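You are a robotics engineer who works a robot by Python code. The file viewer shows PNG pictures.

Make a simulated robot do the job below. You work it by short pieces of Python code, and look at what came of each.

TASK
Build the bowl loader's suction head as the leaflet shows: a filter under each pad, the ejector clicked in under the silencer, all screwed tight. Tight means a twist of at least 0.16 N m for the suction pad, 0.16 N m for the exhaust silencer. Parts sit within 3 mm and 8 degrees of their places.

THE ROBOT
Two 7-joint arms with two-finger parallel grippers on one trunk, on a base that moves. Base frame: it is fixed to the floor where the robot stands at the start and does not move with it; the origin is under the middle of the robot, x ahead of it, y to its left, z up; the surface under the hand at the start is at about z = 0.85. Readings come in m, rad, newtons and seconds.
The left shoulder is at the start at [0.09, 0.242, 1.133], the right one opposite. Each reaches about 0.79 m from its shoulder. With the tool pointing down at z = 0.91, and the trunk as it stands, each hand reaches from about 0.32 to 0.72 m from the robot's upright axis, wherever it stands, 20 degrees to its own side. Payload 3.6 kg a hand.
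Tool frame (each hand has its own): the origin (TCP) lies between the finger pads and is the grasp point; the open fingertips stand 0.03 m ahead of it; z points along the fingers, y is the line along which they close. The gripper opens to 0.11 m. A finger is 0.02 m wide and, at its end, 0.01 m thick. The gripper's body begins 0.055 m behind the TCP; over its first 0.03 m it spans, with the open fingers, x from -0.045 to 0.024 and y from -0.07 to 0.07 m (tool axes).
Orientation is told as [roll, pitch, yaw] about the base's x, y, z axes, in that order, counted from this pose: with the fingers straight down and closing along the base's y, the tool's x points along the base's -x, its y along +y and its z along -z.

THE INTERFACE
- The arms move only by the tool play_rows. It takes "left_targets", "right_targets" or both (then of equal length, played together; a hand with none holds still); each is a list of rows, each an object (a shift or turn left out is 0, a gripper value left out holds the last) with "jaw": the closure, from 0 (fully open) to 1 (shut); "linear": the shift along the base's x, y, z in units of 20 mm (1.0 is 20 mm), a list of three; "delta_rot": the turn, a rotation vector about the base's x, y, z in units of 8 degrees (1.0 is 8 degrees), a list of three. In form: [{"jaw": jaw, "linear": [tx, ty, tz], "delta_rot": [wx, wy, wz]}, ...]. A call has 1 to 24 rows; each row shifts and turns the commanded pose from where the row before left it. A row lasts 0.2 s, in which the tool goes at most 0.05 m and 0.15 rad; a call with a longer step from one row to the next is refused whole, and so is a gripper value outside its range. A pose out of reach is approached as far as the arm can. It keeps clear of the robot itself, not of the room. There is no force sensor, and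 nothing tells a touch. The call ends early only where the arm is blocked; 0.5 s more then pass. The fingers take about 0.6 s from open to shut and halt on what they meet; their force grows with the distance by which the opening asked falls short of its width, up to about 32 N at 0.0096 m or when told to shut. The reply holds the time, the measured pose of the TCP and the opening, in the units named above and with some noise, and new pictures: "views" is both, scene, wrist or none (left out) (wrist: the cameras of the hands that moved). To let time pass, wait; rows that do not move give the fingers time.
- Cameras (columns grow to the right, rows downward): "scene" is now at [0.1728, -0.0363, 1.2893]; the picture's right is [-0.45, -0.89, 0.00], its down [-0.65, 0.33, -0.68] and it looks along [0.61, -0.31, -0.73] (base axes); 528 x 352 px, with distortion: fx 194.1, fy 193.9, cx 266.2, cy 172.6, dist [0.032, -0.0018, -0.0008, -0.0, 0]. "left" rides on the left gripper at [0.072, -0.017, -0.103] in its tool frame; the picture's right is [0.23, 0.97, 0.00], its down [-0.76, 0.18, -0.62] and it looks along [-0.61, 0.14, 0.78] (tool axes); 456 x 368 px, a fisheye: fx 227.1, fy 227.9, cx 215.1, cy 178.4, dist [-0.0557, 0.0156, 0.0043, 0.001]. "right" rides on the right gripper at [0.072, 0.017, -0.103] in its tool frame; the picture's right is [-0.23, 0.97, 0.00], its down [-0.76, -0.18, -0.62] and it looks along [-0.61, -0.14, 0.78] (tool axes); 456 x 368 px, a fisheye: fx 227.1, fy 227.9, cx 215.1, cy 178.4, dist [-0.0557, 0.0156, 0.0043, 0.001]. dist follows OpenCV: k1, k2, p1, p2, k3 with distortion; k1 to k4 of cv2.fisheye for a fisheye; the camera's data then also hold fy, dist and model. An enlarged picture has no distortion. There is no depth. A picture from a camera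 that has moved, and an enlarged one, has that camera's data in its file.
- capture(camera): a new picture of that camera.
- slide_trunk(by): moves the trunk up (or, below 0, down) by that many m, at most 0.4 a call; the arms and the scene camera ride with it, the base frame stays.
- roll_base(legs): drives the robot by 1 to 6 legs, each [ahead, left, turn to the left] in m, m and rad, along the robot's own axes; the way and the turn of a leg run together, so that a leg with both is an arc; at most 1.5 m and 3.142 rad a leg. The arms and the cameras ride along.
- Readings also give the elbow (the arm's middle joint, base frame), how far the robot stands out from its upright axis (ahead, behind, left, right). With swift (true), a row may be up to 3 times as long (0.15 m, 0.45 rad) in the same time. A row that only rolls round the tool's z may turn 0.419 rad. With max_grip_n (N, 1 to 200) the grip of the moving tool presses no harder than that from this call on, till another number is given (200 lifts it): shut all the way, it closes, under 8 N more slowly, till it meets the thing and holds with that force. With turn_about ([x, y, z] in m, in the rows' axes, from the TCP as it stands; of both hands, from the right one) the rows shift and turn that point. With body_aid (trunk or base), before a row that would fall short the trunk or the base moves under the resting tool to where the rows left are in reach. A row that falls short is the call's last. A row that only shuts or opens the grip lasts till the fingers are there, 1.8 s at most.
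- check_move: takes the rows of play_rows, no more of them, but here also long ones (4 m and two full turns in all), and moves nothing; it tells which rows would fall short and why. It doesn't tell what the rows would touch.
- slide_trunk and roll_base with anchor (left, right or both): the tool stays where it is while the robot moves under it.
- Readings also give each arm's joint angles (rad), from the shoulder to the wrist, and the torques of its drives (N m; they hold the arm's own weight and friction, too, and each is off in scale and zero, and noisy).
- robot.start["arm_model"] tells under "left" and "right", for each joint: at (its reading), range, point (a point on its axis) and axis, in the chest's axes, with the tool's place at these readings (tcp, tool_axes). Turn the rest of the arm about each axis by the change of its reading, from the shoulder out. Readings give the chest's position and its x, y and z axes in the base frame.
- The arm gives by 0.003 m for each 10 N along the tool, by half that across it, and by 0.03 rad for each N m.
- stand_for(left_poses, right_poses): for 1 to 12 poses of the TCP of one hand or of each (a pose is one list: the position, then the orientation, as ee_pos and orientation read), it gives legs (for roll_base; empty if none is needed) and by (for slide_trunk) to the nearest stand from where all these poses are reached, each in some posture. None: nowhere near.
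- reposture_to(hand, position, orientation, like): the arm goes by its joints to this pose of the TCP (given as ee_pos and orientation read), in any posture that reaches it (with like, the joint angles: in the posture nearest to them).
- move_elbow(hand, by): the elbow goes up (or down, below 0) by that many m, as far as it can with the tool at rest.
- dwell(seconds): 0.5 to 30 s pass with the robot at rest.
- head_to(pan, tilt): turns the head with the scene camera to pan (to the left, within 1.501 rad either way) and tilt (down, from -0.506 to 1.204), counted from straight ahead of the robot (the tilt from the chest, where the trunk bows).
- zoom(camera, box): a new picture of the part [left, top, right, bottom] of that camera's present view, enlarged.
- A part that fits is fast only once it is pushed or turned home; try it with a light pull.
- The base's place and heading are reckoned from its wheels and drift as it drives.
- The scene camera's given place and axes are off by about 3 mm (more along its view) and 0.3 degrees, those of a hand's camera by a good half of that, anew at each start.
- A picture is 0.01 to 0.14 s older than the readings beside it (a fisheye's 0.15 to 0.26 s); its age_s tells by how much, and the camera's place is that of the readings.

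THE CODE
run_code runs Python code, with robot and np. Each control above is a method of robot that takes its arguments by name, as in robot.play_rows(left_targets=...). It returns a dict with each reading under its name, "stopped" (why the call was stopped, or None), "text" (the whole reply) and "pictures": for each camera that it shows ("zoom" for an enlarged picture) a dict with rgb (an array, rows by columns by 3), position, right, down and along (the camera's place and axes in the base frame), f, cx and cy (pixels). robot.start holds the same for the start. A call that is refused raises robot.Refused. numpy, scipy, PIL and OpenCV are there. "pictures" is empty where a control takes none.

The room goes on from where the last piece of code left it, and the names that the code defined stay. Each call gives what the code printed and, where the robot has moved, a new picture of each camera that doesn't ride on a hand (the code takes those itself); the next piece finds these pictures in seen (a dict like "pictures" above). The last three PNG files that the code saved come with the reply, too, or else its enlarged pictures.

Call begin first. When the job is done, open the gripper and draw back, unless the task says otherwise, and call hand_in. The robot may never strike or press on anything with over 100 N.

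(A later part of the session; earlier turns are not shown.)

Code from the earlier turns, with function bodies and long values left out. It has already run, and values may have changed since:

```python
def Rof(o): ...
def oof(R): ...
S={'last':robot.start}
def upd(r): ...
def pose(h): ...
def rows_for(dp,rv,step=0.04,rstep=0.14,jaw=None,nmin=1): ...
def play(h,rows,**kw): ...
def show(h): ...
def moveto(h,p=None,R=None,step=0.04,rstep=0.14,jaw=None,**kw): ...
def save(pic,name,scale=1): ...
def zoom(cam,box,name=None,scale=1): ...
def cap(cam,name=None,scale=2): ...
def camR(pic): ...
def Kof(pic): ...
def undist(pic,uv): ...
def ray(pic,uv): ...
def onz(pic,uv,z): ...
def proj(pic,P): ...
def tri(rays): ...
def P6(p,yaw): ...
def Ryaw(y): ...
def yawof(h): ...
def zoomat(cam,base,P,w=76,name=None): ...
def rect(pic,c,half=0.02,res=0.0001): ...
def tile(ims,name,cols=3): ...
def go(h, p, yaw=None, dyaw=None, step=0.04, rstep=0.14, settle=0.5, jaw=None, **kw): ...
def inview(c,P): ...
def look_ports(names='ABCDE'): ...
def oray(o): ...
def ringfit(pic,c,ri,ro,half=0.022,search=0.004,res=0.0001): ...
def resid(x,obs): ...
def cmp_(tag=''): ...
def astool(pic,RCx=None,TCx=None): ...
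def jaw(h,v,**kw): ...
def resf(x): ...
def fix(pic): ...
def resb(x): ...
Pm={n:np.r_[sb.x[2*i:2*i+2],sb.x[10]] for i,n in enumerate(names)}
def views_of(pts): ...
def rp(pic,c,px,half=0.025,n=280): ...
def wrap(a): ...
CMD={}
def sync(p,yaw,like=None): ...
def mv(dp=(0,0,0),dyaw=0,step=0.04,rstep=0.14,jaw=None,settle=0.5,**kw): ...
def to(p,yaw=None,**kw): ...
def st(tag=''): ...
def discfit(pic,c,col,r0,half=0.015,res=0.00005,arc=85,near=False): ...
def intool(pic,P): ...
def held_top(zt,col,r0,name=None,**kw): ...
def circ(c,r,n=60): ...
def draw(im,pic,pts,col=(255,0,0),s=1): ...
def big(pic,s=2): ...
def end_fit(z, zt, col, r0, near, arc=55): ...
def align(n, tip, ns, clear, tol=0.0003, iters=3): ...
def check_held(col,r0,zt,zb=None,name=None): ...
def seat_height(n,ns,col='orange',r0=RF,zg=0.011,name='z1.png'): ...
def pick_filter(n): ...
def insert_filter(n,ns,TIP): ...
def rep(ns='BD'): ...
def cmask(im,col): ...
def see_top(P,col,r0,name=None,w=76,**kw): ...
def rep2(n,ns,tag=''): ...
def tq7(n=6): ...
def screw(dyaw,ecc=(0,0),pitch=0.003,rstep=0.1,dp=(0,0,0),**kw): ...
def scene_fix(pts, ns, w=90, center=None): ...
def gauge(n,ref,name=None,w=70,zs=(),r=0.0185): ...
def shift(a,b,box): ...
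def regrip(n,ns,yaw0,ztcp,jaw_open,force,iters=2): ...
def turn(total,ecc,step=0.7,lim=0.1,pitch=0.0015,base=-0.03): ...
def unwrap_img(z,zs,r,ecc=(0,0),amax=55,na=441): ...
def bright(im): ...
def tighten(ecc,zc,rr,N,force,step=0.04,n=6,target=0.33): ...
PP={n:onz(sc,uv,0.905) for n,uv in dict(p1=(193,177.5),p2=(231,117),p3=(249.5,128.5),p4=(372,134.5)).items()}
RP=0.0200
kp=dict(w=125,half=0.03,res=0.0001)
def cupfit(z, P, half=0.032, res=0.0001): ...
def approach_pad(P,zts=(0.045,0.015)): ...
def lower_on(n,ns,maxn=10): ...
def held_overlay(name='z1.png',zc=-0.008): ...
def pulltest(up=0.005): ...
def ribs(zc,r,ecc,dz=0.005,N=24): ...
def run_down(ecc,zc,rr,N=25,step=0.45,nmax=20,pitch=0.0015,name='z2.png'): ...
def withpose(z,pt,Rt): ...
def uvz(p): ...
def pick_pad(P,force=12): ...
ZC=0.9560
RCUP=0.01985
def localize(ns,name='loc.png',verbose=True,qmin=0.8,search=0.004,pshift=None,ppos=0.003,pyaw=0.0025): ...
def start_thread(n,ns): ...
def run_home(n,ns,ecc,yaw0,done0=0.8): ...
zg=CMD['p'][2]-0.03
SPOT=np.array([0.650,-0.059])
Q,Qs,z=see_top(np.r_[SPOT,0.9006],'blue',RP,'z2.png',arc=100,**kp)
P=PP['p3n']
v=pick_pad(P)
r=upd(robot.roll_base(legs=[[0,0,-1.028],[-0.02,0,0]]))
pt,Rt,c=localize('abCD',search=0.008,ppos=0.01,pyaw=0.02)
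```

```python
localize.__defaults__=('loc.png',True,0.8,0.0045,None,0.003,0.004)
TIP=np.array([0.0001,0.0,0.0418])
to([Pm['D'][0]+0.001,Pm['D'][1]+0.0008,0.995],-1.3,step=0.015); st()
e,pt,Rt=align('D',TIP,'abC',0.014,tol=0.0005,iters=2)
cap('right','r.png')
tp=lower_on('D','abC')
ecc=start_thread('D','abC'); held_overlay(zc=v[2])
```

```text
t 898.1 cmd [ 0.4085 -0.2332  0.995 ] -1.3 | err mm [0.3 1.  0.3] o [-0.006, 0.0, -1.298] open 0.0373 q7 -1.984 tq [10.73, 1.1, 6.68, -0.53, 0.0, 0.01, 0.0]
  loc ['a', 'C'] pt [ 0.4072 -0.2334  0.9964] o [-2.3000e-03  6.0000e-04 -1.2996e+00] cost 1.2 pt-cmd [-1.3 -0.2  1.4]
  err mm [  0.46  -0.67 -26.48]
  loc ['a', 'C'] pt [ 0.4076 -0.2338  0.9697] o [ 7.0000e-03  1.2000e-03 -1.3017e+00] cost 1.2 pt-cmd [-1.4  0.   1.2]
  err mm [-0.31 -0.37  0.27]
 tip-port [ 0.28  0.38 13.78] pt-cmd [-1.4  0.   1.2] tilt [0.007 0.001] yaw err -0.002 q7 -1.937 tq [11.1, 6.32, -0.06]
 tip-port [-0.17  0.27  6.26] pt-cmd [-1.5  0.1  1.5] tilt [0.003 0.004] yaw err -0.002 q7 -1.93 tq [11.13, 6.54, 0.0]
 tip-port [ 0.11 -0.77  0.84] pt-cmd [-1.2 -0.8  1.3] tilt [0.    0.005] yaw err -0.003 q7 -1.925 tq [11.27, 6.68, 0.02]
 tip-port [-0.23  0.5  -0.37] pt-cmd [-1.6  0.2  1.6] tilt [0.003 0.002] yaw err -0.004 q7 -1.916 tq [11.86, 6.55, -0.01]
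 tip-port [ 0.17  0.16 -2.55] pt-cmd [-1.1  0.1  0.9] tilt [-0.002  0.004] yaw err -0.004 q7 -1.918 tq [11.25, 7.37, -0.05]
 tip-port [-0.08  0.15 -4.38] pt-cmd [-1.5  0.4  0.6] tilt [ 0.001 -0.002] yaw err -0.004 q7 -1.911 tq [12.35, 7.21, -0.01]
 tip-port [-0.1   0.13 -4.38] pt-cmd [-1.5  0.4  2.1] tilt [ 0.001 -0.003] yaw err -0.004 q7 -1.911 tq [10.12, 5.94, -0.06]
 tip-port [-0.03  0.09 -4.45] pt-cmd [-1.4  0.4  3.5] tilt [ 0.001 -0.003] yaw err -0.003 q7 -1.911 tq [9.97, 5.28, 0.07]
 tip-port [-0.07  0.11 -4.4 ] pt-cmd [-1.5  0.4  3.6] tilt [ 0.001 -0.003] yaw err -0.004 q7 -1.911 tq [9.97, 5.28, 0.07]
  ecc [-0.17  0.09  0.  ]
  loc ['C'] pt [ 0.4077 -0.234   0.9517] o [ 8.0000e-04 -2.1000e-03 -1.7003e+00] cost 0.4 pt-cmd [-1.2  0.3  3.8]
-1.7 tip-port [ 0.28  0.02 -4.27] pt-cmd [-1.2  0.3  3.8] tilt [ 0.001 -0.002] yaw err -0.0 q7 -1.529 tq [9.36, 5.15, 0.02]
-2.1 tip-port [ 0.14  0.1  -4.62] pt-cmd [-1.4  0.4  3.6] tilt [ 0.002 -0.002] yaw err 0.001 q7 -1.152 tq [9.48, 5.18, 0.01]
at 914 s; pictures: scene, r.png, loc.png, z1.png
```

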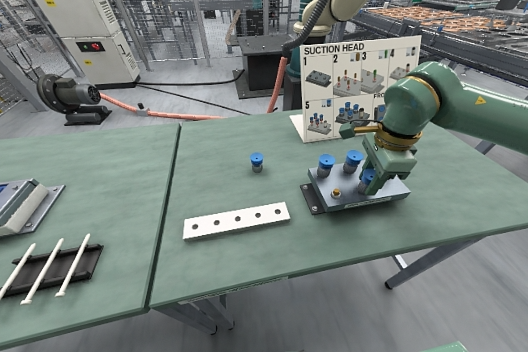

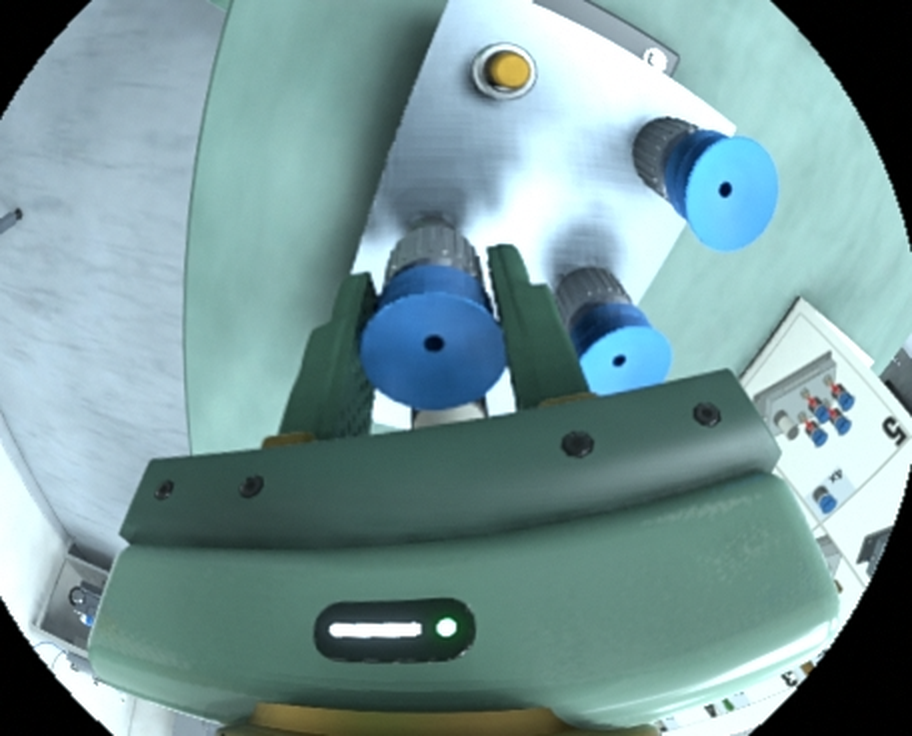

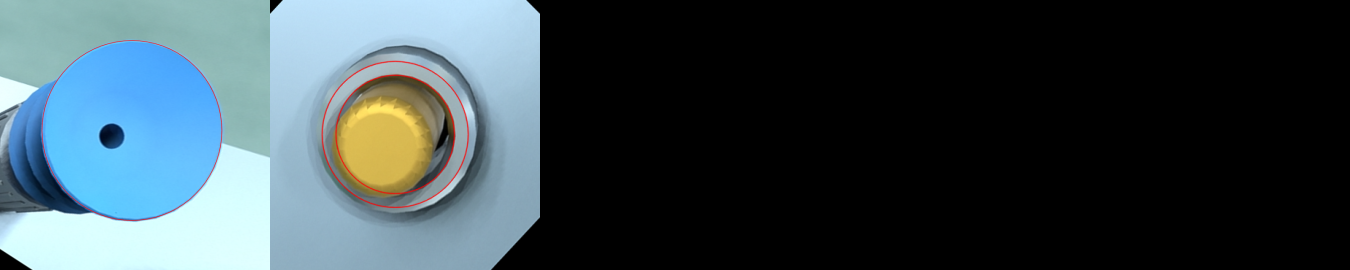

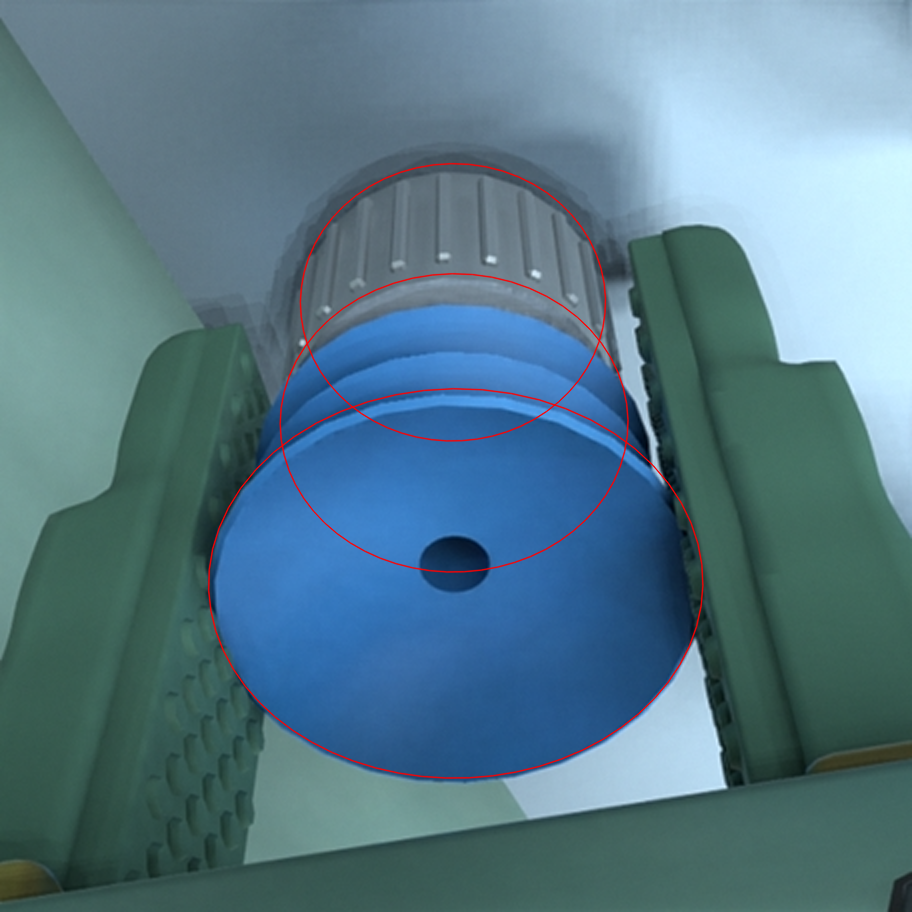

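```python
ecc,hit=run_home('D','abC',ecc,-1.0)
if hit:
    tighten(ecc,0.030,0.0168,25,18,step=0.03,n=14,target=0.35)
held_overlay()
```

```text
(turn,t0,t7,z,tq1) [(0.7, 0.0, 0.035, 0.9512, 9.37), (1.4, 0.01, 0.04, 0.9507, 9.96), (2.1, 0.02, -0.015, 0.9504, 9.65), (2.8, 0.01, -0.02, 0.9502, 10.35), (3.5, -0.01, -0.005, 0.9501, 10.51), (4.14, 0.08, -0.015, 0.9499, 10.24)] q7 2.796 
  pull: z 0.9499 0.9499 0.9499 tq1 10.24 15.14 12.09
  loc ['C'] pt [ 0.4086 -0.2341  0.9494] o [ 2.600e-03  3.000e-04 -9.976e-01] cost 0.3 pt-cmd [-0.1  0.3  1.1]
  loc ['C'] pt [ 0.408  -0.2337  0.95  ] o [ 8.0000e-04  2.0000e-04 -1.0018e+00] cost 0.1 pt-cmd [0.2 0.6 0.6]
  loc ['C'] pt [ 0.4074 -0.2344  0.9502] o [ 0.0016  0.0017 -0.999 ] cost 0.1 pt-cmd [-0.1  0.2  0.4]
  regrip ecc [0.24 0.34 0.  ] z 0.9502 q7 -2.143
  (turn,t0,t7,z,tq1) [(0.7, 0.04, 0.0, 0.9517, 11.24), (1.4, 0.0, 0.005, 0.9515, 10.82), (2.1, -0.03, -0.065, 0.9514, 11.13), (2.8, 0.03, 0.005, 0.9504, 11.35), (3.5, 0.04, 0.02, 0.9502, 10.8), (4.2, -0.01, -0.06, 0.9501, 10.99), (4.9, -0.04, -0.01, 0.9501, 11.73), (5.23, 0.04, 0.025, 0.9501, 11.85)] q7 2.815 
  loc ['C'] pt [ 0.4065 -0.2337  0.9532] o [-6.000e-04  2.000e-04 -9.974e-01] cost 0.2 pt-cmd [-1.   0.6  4.5]
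  loc ['C'] pt [ 0.4072 -0.234   0.9494] o [ 1.000e-04  2.000e-04 -9.997e-01] cost 0.1 pt-cmd [-1.1  0.5  4.8]
  regrip ecc [-0.15  0.25  0.  ] z 0.9494 q7 -2.136
  (turn,t0,t7,z,tq1) [(0.7, 0.0, -0.035, 0.9468, 12.01), (1.4, 0.04, -0.035, 0.9466, 12.04), (2.1, -0.01, -0.045, 0.9465, 12.13), (2.8, -0.03, 0.005, 0.9464, 13.06), (3.5, 0.0, 0.0, 0.9462, 12.53), (4.2, 0.01, -0.025, 0.946, 13.09), (4.9, 0.02, 0.025, 0.9472, 12.46), (5.22, -0.06, -0.02, 0.9472, 11.72)] q7 2.813 
  loc ['C'] pt [ 0.4073 -0.2344  0.9487] o [ 2.5000e-03 -4.0000e-04 -1.0051e+00] cost 0.3 pt-cmd [-0.9  0.2  5.3]
  loc ['C'] pt [ 0.4074 -0.2342  0.9483] o [ 4.000e-04 -2.400e-03 -1.005e+00] cost 0.4 pt-cmd [-1.   0.1  5.7]
  regrip ecc [ 0.13  0.16 -0.  ] z 0.9483 q7 -2.128
  (turn,t0,t7,z,tq1) [(0.45, -0.06, -0.075, 0.9462, 11.18), (0.9, 0.04, -0.085, 0.9461, 11.18), (1.35, -0.04, -0.05, 0.946, 10.99), (1.8, 0.05, -0.025, 0.9459, 11.1), (2.25, -0.04, -0.07, 0.9458, 12.41), (2.7, 0.05, -0.005, 0.9457, 12.39), (3.15, 0.16, 0.09, 0.9456, 12.14)] q7 0.909 HIT
total turn 18.53 True
  step 0 tq7 0.17 0.108 slip 0.19 of 1.72 open 0.0369
  step 1 tq7 0.25 0.172 slip -0.18 of 1.72 open 0.0369
  step 2 tq7 0.21 0.185 slip -0.22 of 1.72 open 0.0371
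  step 3 tq7 0.22 0.203 slip -0.32 of 1.72 open 0.0371
  step 4 tq7 0.25 0.168 slip 0.13 of 1.72 open 0.0371
  step 5 tq7 0.23 0.207 slip -0.22 of 1.72 open 0.0371
  step 6 tq7 0.21 0.227 slip 0.17 of 1.72 open 0.0371
  step 7 tq7 0.26 0.237 slip -0.05 of 1.72 open 0.0371
  step 8 tq7 0.26 0.225 slip -0.16 of 1.72 open 0.0371
  step 9 tq7 0.3 0.245 slip -0.14 of 1.72 open 0.0371
  step 10 tq7 0.58 0.545 slip 0.36 of 1.72 open 0.037
at 1049 s; pictures: scene, loc.png, z2.png, z1.png
```

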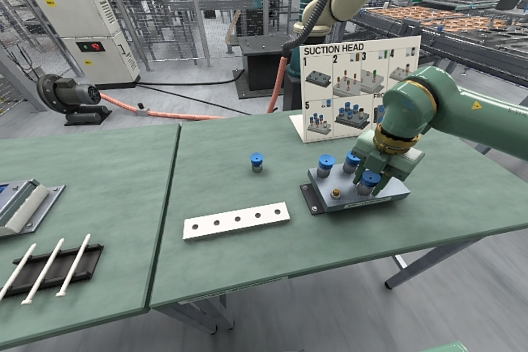

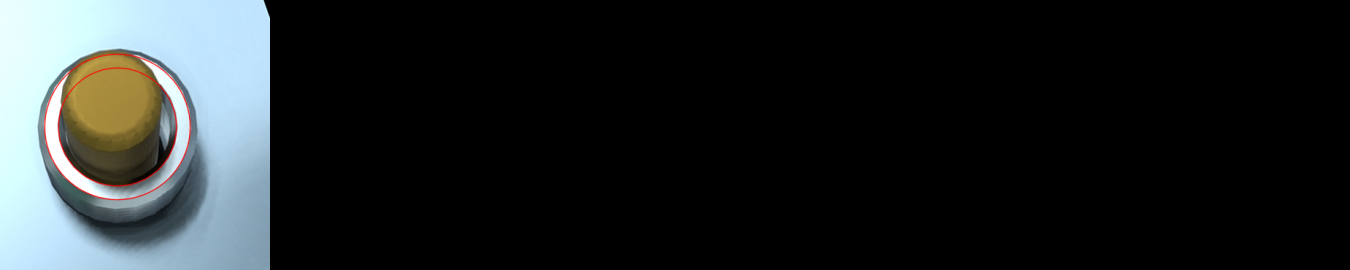

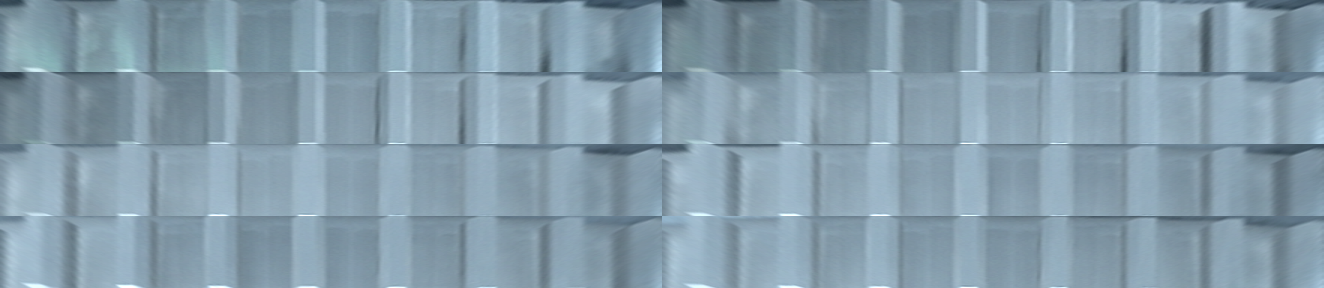

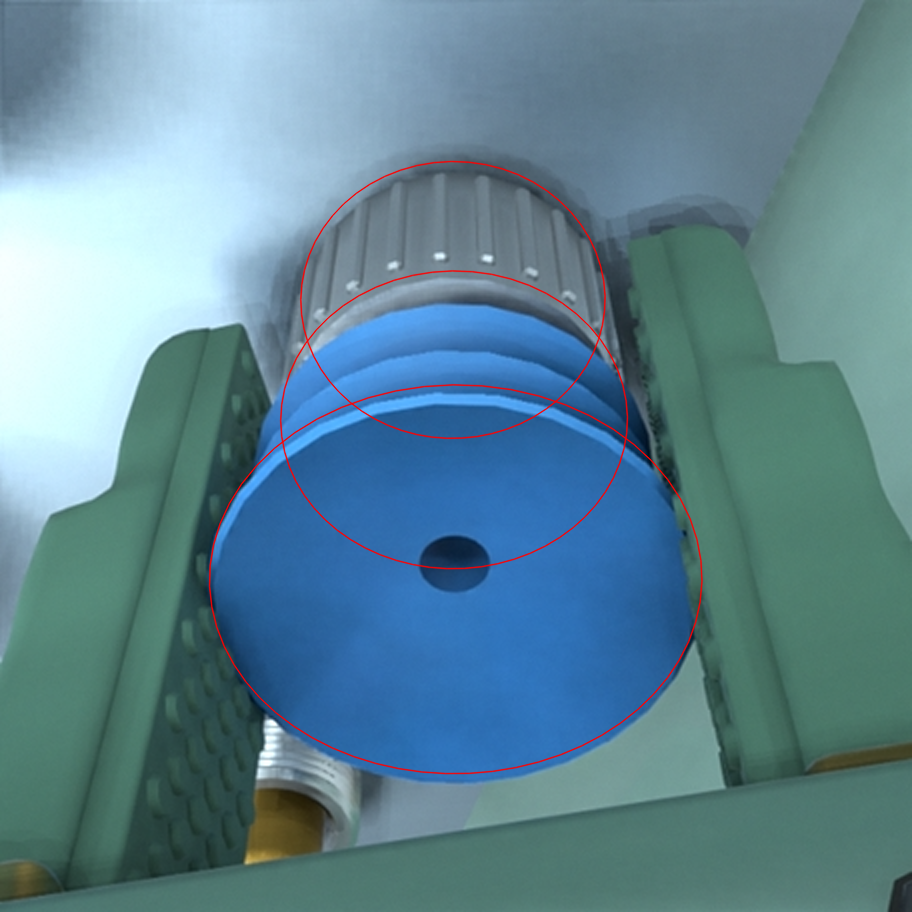

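```python
jaw('right',0.5); upd(robot.dwell(seconds=0.5))
mv([0,0,0.1],step=0.015); st()
sync(np.round(np.array(S['last']['right_ee_pos']),3),CMD['yaw'])
P=PP['p5']
to([P[0],P[1],1.04],-1.6,step=0.03,jaw=0.42,settle=0); to([P[0],P[1],0.975],step=0.015); st(); print(S['last']['right_elbow'])
v=pick_pad(P)
to([CMD['p'][0],CMD['p'][1],1.04],step=0.02,settle=0); to([Pm['C'][0]+0.001,Pm['C'][1],1.04],-4.22,step=0.03,settle=0); to([Pm['C'][0]+0.001,Pm['C'][1],0.995],step=0.015); st()
TIP=np.array([0.0004+v[0]*0.5,0.0,v[2]+0.0503])
localize('aCd')
e,pt,Rt=align('C',TIP,'ad',0.014,tol=0.0005,iters=2)
cap('right','r.png'); held_overlay(zc=v[2])
```

```text
t 1052.2 cmd [ 0.4083 -0.234   1.0417] 1.803 | err mm [1.6 0.1 5.9] o [-0.001, 0.001, 1.801] open 0.055 q7 1.044 tq [11.2, 0.22, 6.14, -0.82, -0.05, 0.04, -0.01]
 t 1059.1 cmd [ 0.6487 -0.0577  0.975 ] -1.6 | err mm [ 0.7 -0.1 -0.1] o [-0.001, 0.006, -1.603] open 0.064 q7 -1.578 tq [18.71, 0.79, 5.8, -1.07, 0.02, 0.0, -0.07]
[0.3902, -0.1934, 1.1595]
  rim [ 0.6494 -0.0593  0.9006] r 19.99 res 0.031 in tool mm [-1.52  0.34 75.31] scaled [-1.57  0.33 75.44]
  rim [ 0.6497 -0.0589  0.9006] r 20.12 res 0.031 in tool mm [-0.74 -0.19 39.42] scaled [-0.31 -0.1  38.58]
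  rim [ 0.6488 -0.0572  0.9006] r 20.06 res 0.032 in tool mm [ 0.75  0.28 15.09] scaled [ 0.95  0.33 14.75]
  rim [ 0.6483 -0.0592  0.9006] r 20.16 res 0.034 in tool mm [-0.59 -0.29  1.19] scaled [ 0.   -0.16  0.35]
  rim [ 0.6502 -0.0598  0.9006] r 20.31 res 0.036 in tool mm [-1.67 -0.6  -6.83] scaled [-0.55 -0.36 -8.28]
gripped t 1067.7 cmd [ 0.6493 -0.0583  0.8924] -1.6 | err mm [0.  1.1 0.3] o [-0.001, 0.003, -1.603] open 0.0376 q7 -1.504 tq [18.05, -0.84, 5.58, -0.26, 0.0, -0.1, -0.04]
 t 1077.8 cmd [ 0.4304 -0.1623  0.995 ] 2.063 | err mm [ 0.8 -0.3 -1.1] o [0.002, -0.002, 2.063] open 0.0376 q7 1.084 tq [13.28, 1.08, 6.34, -0.68, 0.01, 0.05, -0.04]
  loc ['a', 'C', 'd'] pt [ 0.43   -0.164   0.9947] o [ 3.0000e-03 -1.0000e-03  2.0606e+00] cost 1.3 pt-cmd [-0.4 -1.7 -0.3]
  loc ['a', 'd'] pt [ 0.43   -0.164   0.9947] o [ 3.7000e-03 -5.0000e-04  2.0615e+00] cost 0.8 pt-cmd [-0.5 -1.7 -0.3]
  err mm [ -0.45   1.85 -24.49]
  loc ['a', 'd'] pt [ 0.4291 -0.162   0.9708] o [4.000e-03 3.000e-04 2.061e+00] cost 0.6 pt-cmd [-0.9 -1.5  0.3]
  err mm [ 0.38 -0.14 -0.65]
at 1080 s; pictures: scene, loc.png, r.png, z1.png
```

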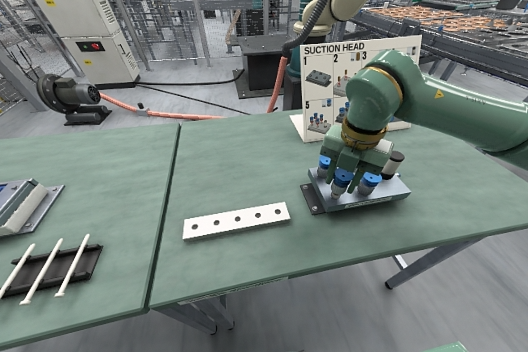

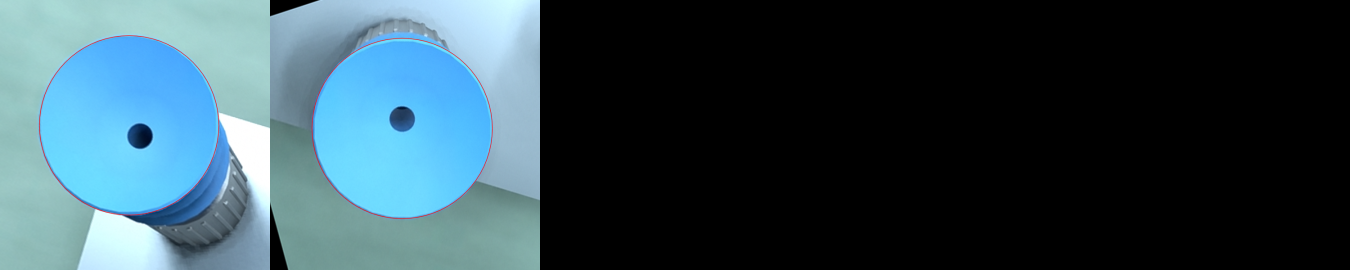

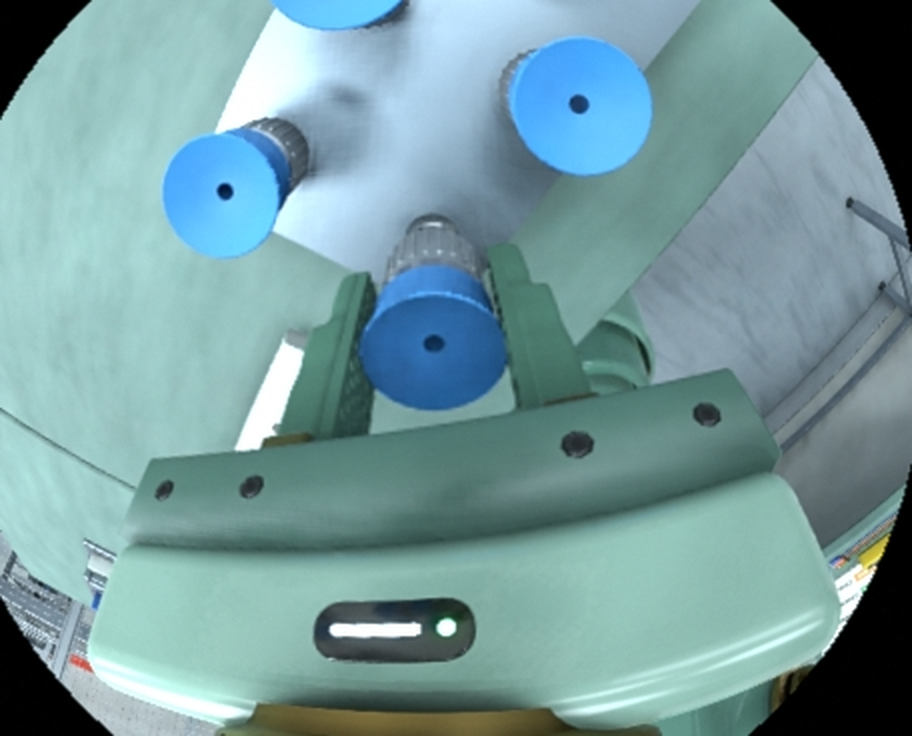

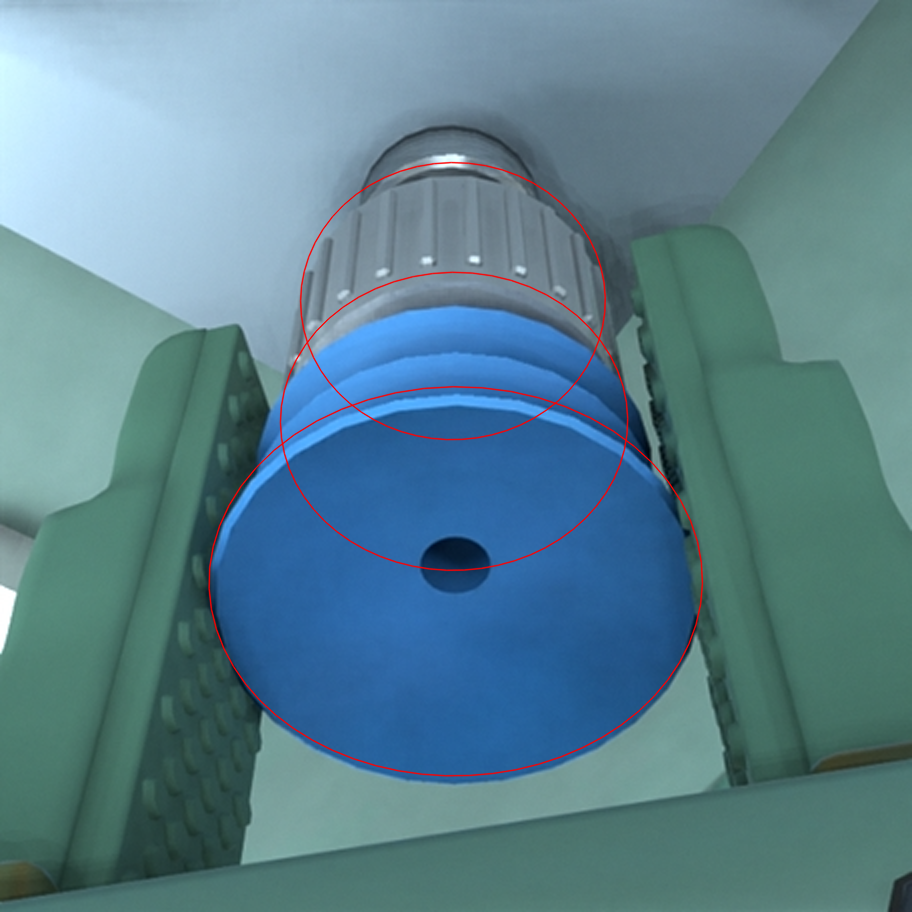

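```python
TIP=np.array([-0.0008,0.0,0.0420])
tp=lower_on('C','ad')
ecc=start_thread('C','abd'); held_overlay(zc=v[2])
sc=cap('scene'); save(zoomat('scene',sc,Pm['C']+[0,0,0.01],w=70),'z3.png',2)
```

```text
tip-port [-0.82  0.97 14.63] pt-cmd [-0.9 -1.5  0.3] tilt [0.004 0.   ] yaw err -0.002 q7 1.119 tq [12.84, 6.09, -0.1]
 tip-port [-0.21  0.92  5.78] pt-cmd [-0.8 -0.8  0. ] tilt [0.004 0.001] yaw err -0.002 q7 1.127 tq [12.64, 6.26, -0.04]
 tip-port [ 0.14 -0.23  0.75] pt-cmd [-0.6 -1.4 -0.2] tilt [0.004 0.   ] yaw err -0.003 q7 1.129 tq [12.87, 5.96, -0.12]
 tip-port [ 0.5   0.84 -0.91] pt-cmd [-0.2 -0.5 -0.4] tilt [ 0.003 -0.001] yaw err -0.003 q7 1.134 tq [12.76, 6.48, -0.05]
 tip-port [ 0.46 -0.18 -2.32] pt-cmd [ 0.1 -1.1 -0.3] tilt [ 0.004 -0.002] yaw err -0.002 q7 1.133 tq [11.94, 6.15, 0.01]
 tip-port [-0.5   0.11 -4.28] pt-cmd [-0.6 -0.8 -0.7] tilt [ 0.006 -0.001] yaw err -0.002 q7 1.134 tq [13.0, 7.05, -0.01]
 tip-port [-0.5   0.07 -4.32] pt-cmd [-0.6 -0.8  0.7] tilt [ 0.006 -0.   ] yaw err -0.002 q7 1.134 tq [11.96, 5.78, -0.06]
 tip-port [-0.46  0.06 -4.26] pt-cmd [-0.6 -0.8  2.3] tilt [0.005 0.   ] yaw err -0.002 q7 1.134 tq [10.65, 5.03, -0.03]
 tip-port [-0.47  0.06 -4.28] pt-cmd [-0.6 -0.8  2.3] tilt [0.006 0.   ] yaw err -0.002 q7 1.134 tq [10.65, 5.03, -0.03]
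  ecc [-0.51 -0.15  0.  ]
  loc ['a'] pt [ 0.4291 -0.1631  0.9519] o [ 0.0026 -0.0021  1.6646] cost 0.5 pt-cmd [-0.8 -1.1  2.4]
-4.62 tip-port [-0.51  0.08 -4.2 ] pt-cmd [-0.8 -1.1  2.4] tilt [ 0.003 -0.002] yaw err 0.001 q7 1.491 tq [10.86, 5.13, -0.02]
  loc ['b'] pt [ 0.4284 -0.1626  0.9525] o [ 0.0021 -0.0063  1.2636] cost 0.4 pt-cmd [-1.3 -0.6  3. ]
-5.02 tip-port [-0.75  0.76 -3.69] pt-cmd [-1.3 -0.6  3. ] tilt [ 0.002 -0.006] yaw err 0.0 q7 1.909 tq [10.98, 4.83, -0.03]
at 1091 s; pictures: scene, loc.png, z1.png, z3.png
```

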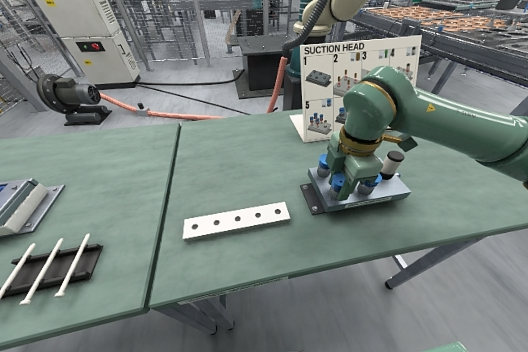

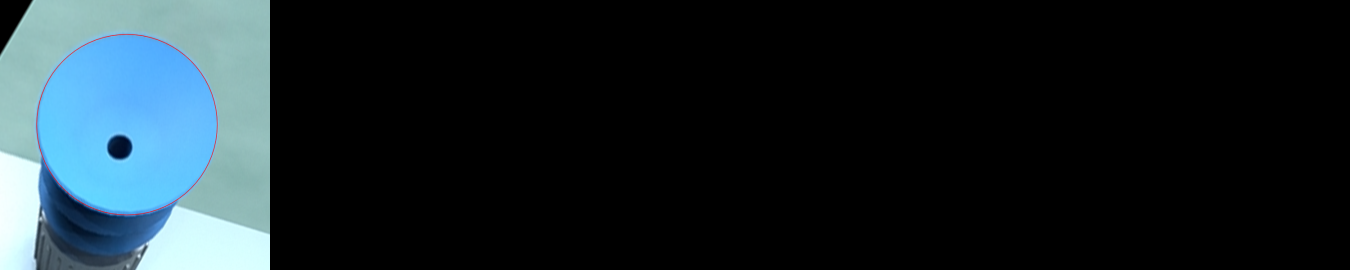

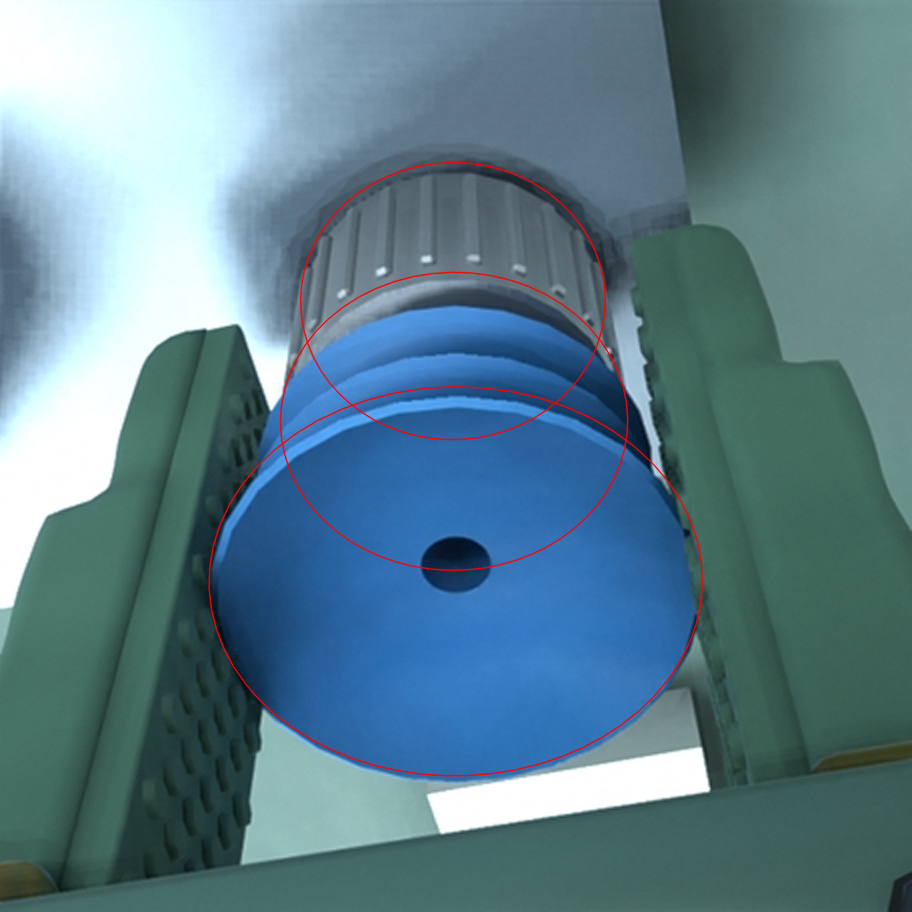

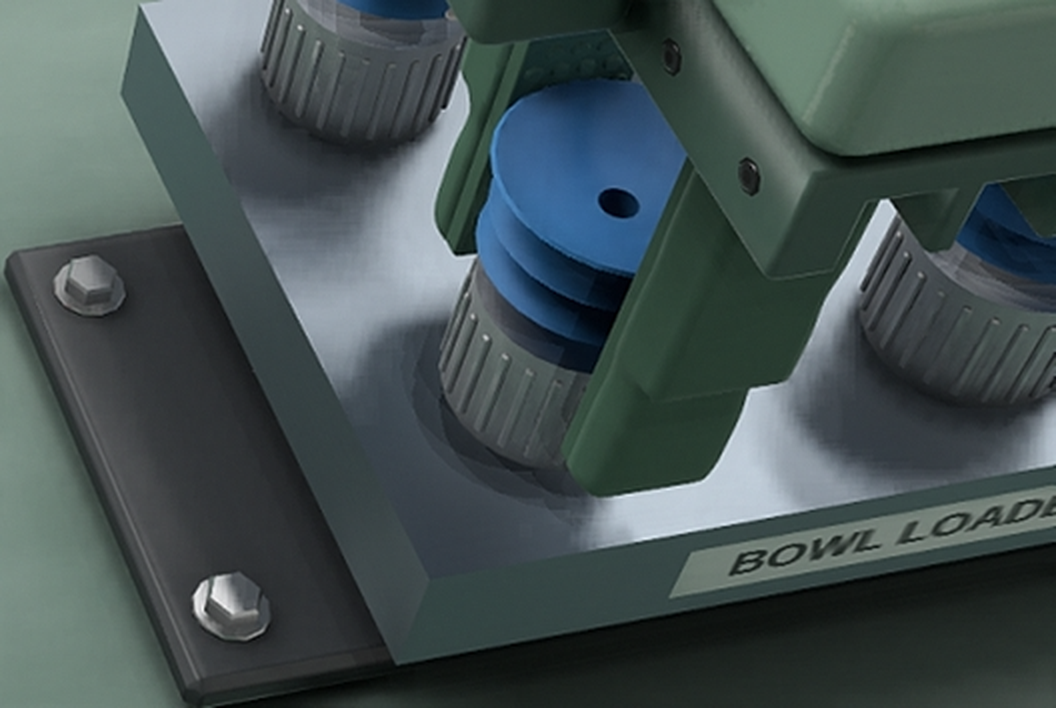

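```python
def regrip2(yaw0,zcup,force=9):
    jaw('right',0.5); mv([0,0,0],yaw0-CMD['yaw'],rstep=0.3)
    for i in range(3):
        c=fix(cap('right')); P=c['pt']+c['Rt']@np.array([0,0,-0.0085])
        z=fix(zoomat('right',c,P,w=125)); Q,r,e,im=discfit(z,P,'blue',RP,half=0.03,res=0.0001,arc=70)
        Qs=z['position']+(Q-z['position'])*RP/r; vv=intool(z,Qs); print('   cup in tool',np.round(vv*1000,2),round(e,3))
        assert np.linalg.norm(vv-[0,0,-0.0085])<0.005
        if (np.linalg.norm(vv[:2])<0.0006 and abs(vv[2]+0.0085)<0.0012) or i==2: break
        mv(z['Rt']@((vv-[0,0,-0.0085])*0.8),step=0.003)
    jaw('right',1.0,max_grip_n=force); upd(robot.dwell(seconds=0.5)); return np.array([vv[0],0,0])
tot=0.8
d,hit=run_down(ecc,0.030,0.0168,step=0.7); tot+=d
dz=pulltest(0.0048); assert dz<0.0012 and not hit
while not hit and tot<21:
    ecc=regrip2(-0.6,0); d,hit=run_down(ecc,0.030,0.0168,step=0.7 if tot<12 else 0.45); tot+=d
print(tot,hit)
if hit and tot>17.5: tighten(ecc,0.030,0.0168,25,18,step=0.03,n=16,target=0.35)
held_overlay()
```

```text
(turn,t0,t7,z,tq1) [(0.7, 0.04, -0.02, 0.9507, 10.95), (0.99, -0.01, 0.035, 0.9501, 11.02)] q7 2.81 
  pull: z 0.9501 0.9501 0.9501 tq1 11.02 15.14 12.63
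   cup in tool [ 0.61  0.48 -8.92] 0.102
   cup in tool [ 0.55  0.44 -8.96] 0.098
   cup in tool [-0.28 -0.64 -8.25] 0.097
  (turn,t0,t7,z,tq1) [(0.7, 0.05, -0.095, 0.9509, 12.83), (1.4, 0.01, -0.005, 0.9498, 12.91), (2.1, 0.03, -0.065, 0.9496, 12.59), (2.8, 0.05, -0.06, 0.9506, 12.7), (3.5, 0.03, -0.03, 0.9505, 12.56), (4.2, -0.03, -0.05, 0.9503, 12.79), (4.9, 0.02, -0.035, 0.9488, 13.58), (5.4, -0.04, -0.04, 0.9487, 14.4)] q7 2.775 
   cup in tool [-0.6  -0.35 -7.34] 0.1
   cup in tool [ 0.13  0.29 -7.96] 0.092
  (turn,t0,t7,z,tq1) [(0.7, 0.03, -0.105, 0.9505, 12.28), (1.4, 0.04, -0.055, 0.9503, 11.97), (2.1, -0.06, -0.055, 0.9502, 12.25), (2.8, 0.01, -0.06, 0.95, 13.51), (3.5, 0.01, -0.09, 0.9499, 13.76), (4.2, 0.06, -0.04, 0.95, 13.5), (4.9, 0.03, -0.055, 0.9498, 13.41), (5.38, -0.02, 0.0, 0.9497, 13.88)] q7 2.786 
   cup in tool [ 0.12 -0.11 -6.17] 0.084
   cup in tool [-0.55 -0.26 -8.64] 0.088
   cup in tool [-0.43 -0.21 -8.71] 0.089
  (turn,t0,t7,z,tq1) [(0.45, -0.04, -0.015, 0.9488, 13.44), (0.9, 0.02, -0.045, 0.9487, 13.37), (1.35, 0.07, 0.015, 0.9467, 13.51), (1.8, 0.02, 0.035, 0.9466, 13.86), (2.25, 0.03, -0.005, 0.9465, 13.62), (2.7, 0.02, -0.085, 0.947, 13.58), (3.15, 0.05, 0.0, 0.9469, 13.41), (3.6, 0.03, -0.055, 0.9468, 13.57), (4.05, 0.04, -0.005, 0.948, 14.22), (4.5, -0.02, 0.025, 0.948, 14.53), (4.95, -0.01, -0.015, 0.9479, 14.14), (5.38, 0.02, -0.02, 0.9479, 14.52)] q7 2.793 
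   cup in tool [ 0.08  0.28 -7.27] 0.08
   cup in tool [-0.11  0.12 -8.32] 0.086
  (turn,t0,t7,z,tq1) [(0.45, 0.09, -0.02, 0.9462, 13.65), (0.9, 0.23, 0.22, 0.9462, 12.58)] q7 -1.367 HIT
18.846 True
  step 0 tq7 0.29 0.27 slip -0.09 of 1.72 open 0.0372
  step 1 tq7 0.29 0.215 slip 0.16 of 1.72 open 0.0372
  step 2 tq7 0.3 0.228 slip 0.04 of 1.72 open 0.0372
  step 3 tq7 0.49 0.525 slip 1.51 of 1.72 open 0.0373
at 1222 s; pictures: scene, z2.png, z1.png
```

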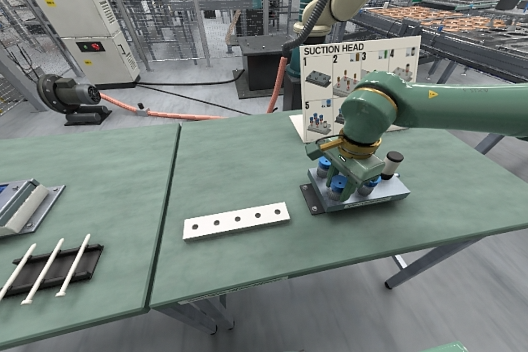

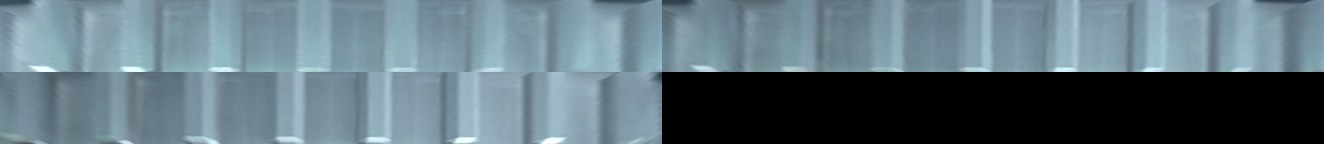

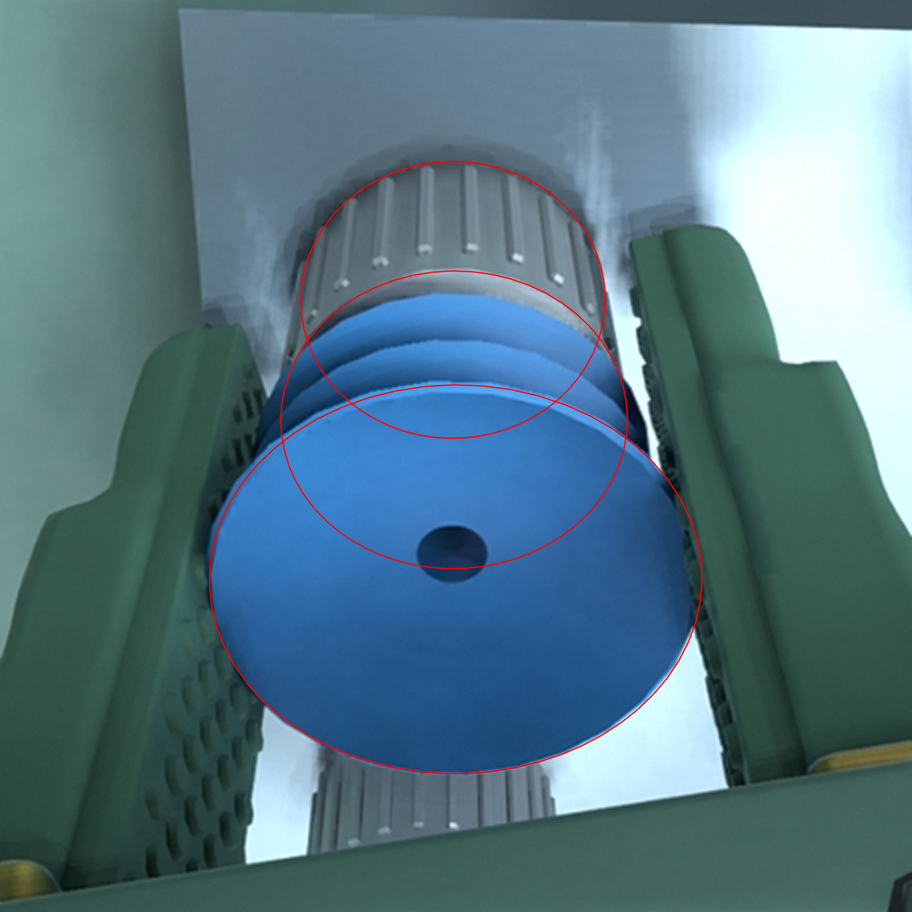

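```python
sc=cap('scene'); c0=cap('right'); a=zoomat('right',astool(c0),[0.013,0.003,0.03])
jaw('right',0.5); upd(robot.dwell(seconds=3)); b=zoomat('right',astool(c0),[0.013,0.003,0.03]); tile([a['rgb'],b['rgb']],'z3.png',2)
mv([0,0,0.1],step=0.015); sync(np.round(np.array(S['last']['right_ee_pos']),3),CMD['yaw'])
to([0.475,-0.27,1.06],-0.9,jaw=0.0); st()
pt,Rt,c=localize('abcd',name=None); cap('right','r.png')
for n in 'ABCD':
    L=np.r_[Pm[n][:2],ZC]; z=withpose(zoomat('right',c,L,w=110),pt,Rt); Q,r,e,im=discfit(z,L,'blue',RCUP,half=0.03,res=0.0001,arc=100); print(n,'cup offset mm',np.round((Q-L)[:2]*1000,2),'r',round(r*1000,2))
to([0.30,-0.26,1.13],-1.2,step=0.03); st()
sc=cap('scene'); save(zoomat('scene',sc,(Pm['A']+Pm['E'])/2+[-0.01,0,0.005],w=125),'z2.png',2)
```

```text
t 1230.0 cmd [ 0.475 -0.27   1.06 ] -0.9 | err mm [-0.6 -0.5  0.8] o [0.003, 0.003, -0.899] open 0.1098 q7 -2.536 tq [13.13, -3.5, 6.55, -1.62, 0.04, 0.07, -0.05]
  loc ['a', 'b', 'd'] pt [ 0.4729 -0.2708  1.0607] o [ 0.0036  0.0023 -0.9014] cost 2.9 pt-cmd [-2.1 -0.8  0.7]
A cup offset mm [-0.    0.05] r 19.8
B cup offset mm [ 0.05 -0.07] r 19.71
C cup offset mm [ 2200.24 -4637.84] r 5124.14
D cup offset mm [-0.13 -0.01] r 19.87
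 t 1232.4 cmd [ 0.3  -0.26  1.13] -1.2 | err mm [0.8 0.1 0.1] o [0.002, 0.004, -1.201] open 0.1098 q7 -2.471 tq [7.2, -8.15, 4.94, -2.96, 0.05, 0.07, -0.06]
at 1232 s; pictures: scene, z3.png, r.png, z2.png
```

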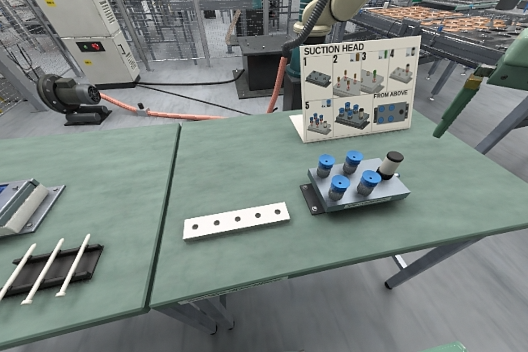

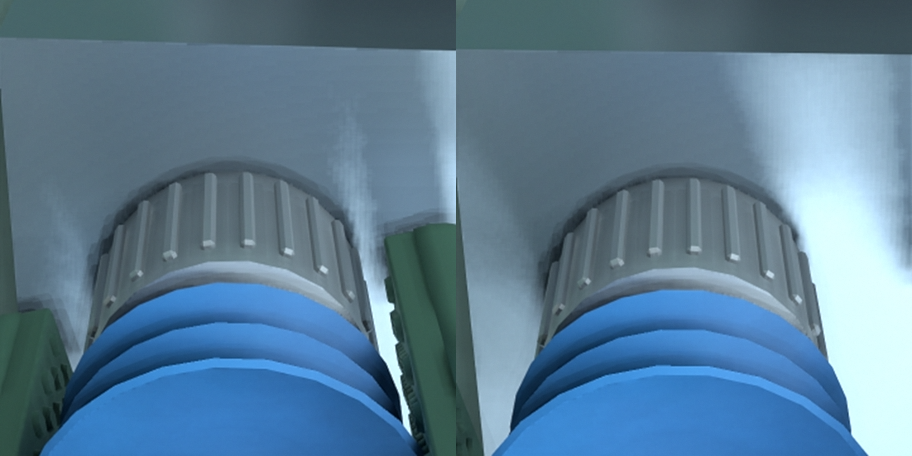

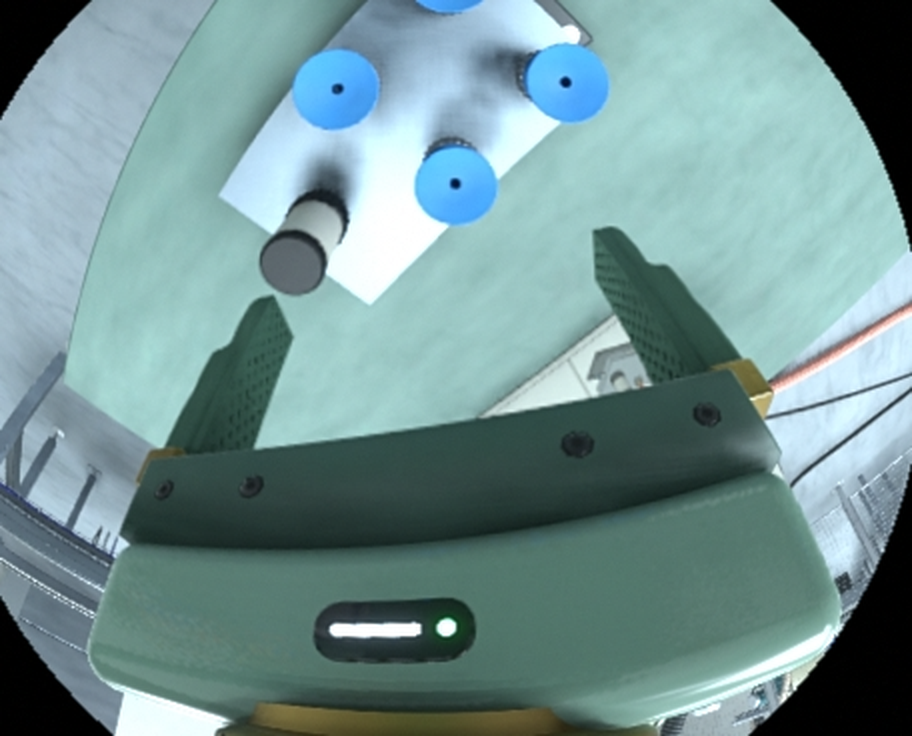

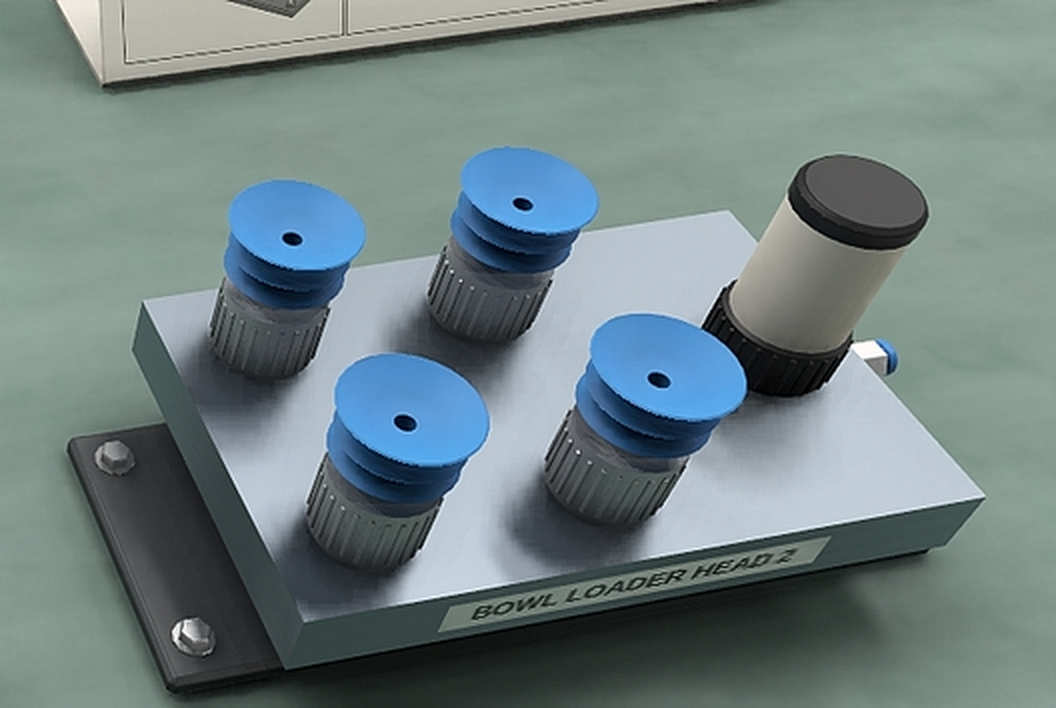

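```python
to([0.455,-0.215,1.08],-0.8,step=0.03); st()
pt,Rt,c=localize('abd',name=None); cap('right','r.png')
for n in 'ABCD':
    L=np.r_[Pm[n][:2],ZC]; z=withpose(zoomat('right',c,L,w=100),pt,Rt); Q,r,e,im=discfit(z,L,'blue',RCUP,half=0.03,res=0.0001,arc=100); print(n,'cup offset mm',np.round((Q-L)[:2]*1000,2),'r',round(r*1000,2))
to([0.28,-0.24,1.15],-1.3,step=0.03); upd(robot.dwell(seconds=2)); st()
```

```text
t 1234.5 cmd [ 0.455 -0.215  1.08 ] -0.8 | err mm [0.  0.  0.2] o [0.001, -0.002, -0.802] open 0.1098 q7 -2.466 tq [12.77, -2.79, 6.47, -1.96, 0.03, 0.07, 0.0]
  loc ['a', 'b', 'd'] pt [ 0.4536 -0.2152  1.0819] o [ 6.00e-04 -0.00e+00 -8.03e-01] cost 10.1 pt-cmd [-1.4 -0.2  1.9]
A cup offset mm [0.21 0.15] r 19.81
B cup offset mm [ 0.19 -0.09] r 19.77
C cup offset mm [-0.26  0.16] r 19.87
D cup offset mm [-0.35 -0.1 ] r 19.74
 t 1238.8 cmd [ 0.28 -0.24  1.15] -1.3 | err mm [ 0.  -0.1  1.2] o [0.001, -0.004, -1.301] open 0.1098 q7 -2.384 tq [6.41, -7.97, 4.65, -3.43, 0.05, 0.07, -0.08]
at 1239 s; pictures: scene, r.png
```

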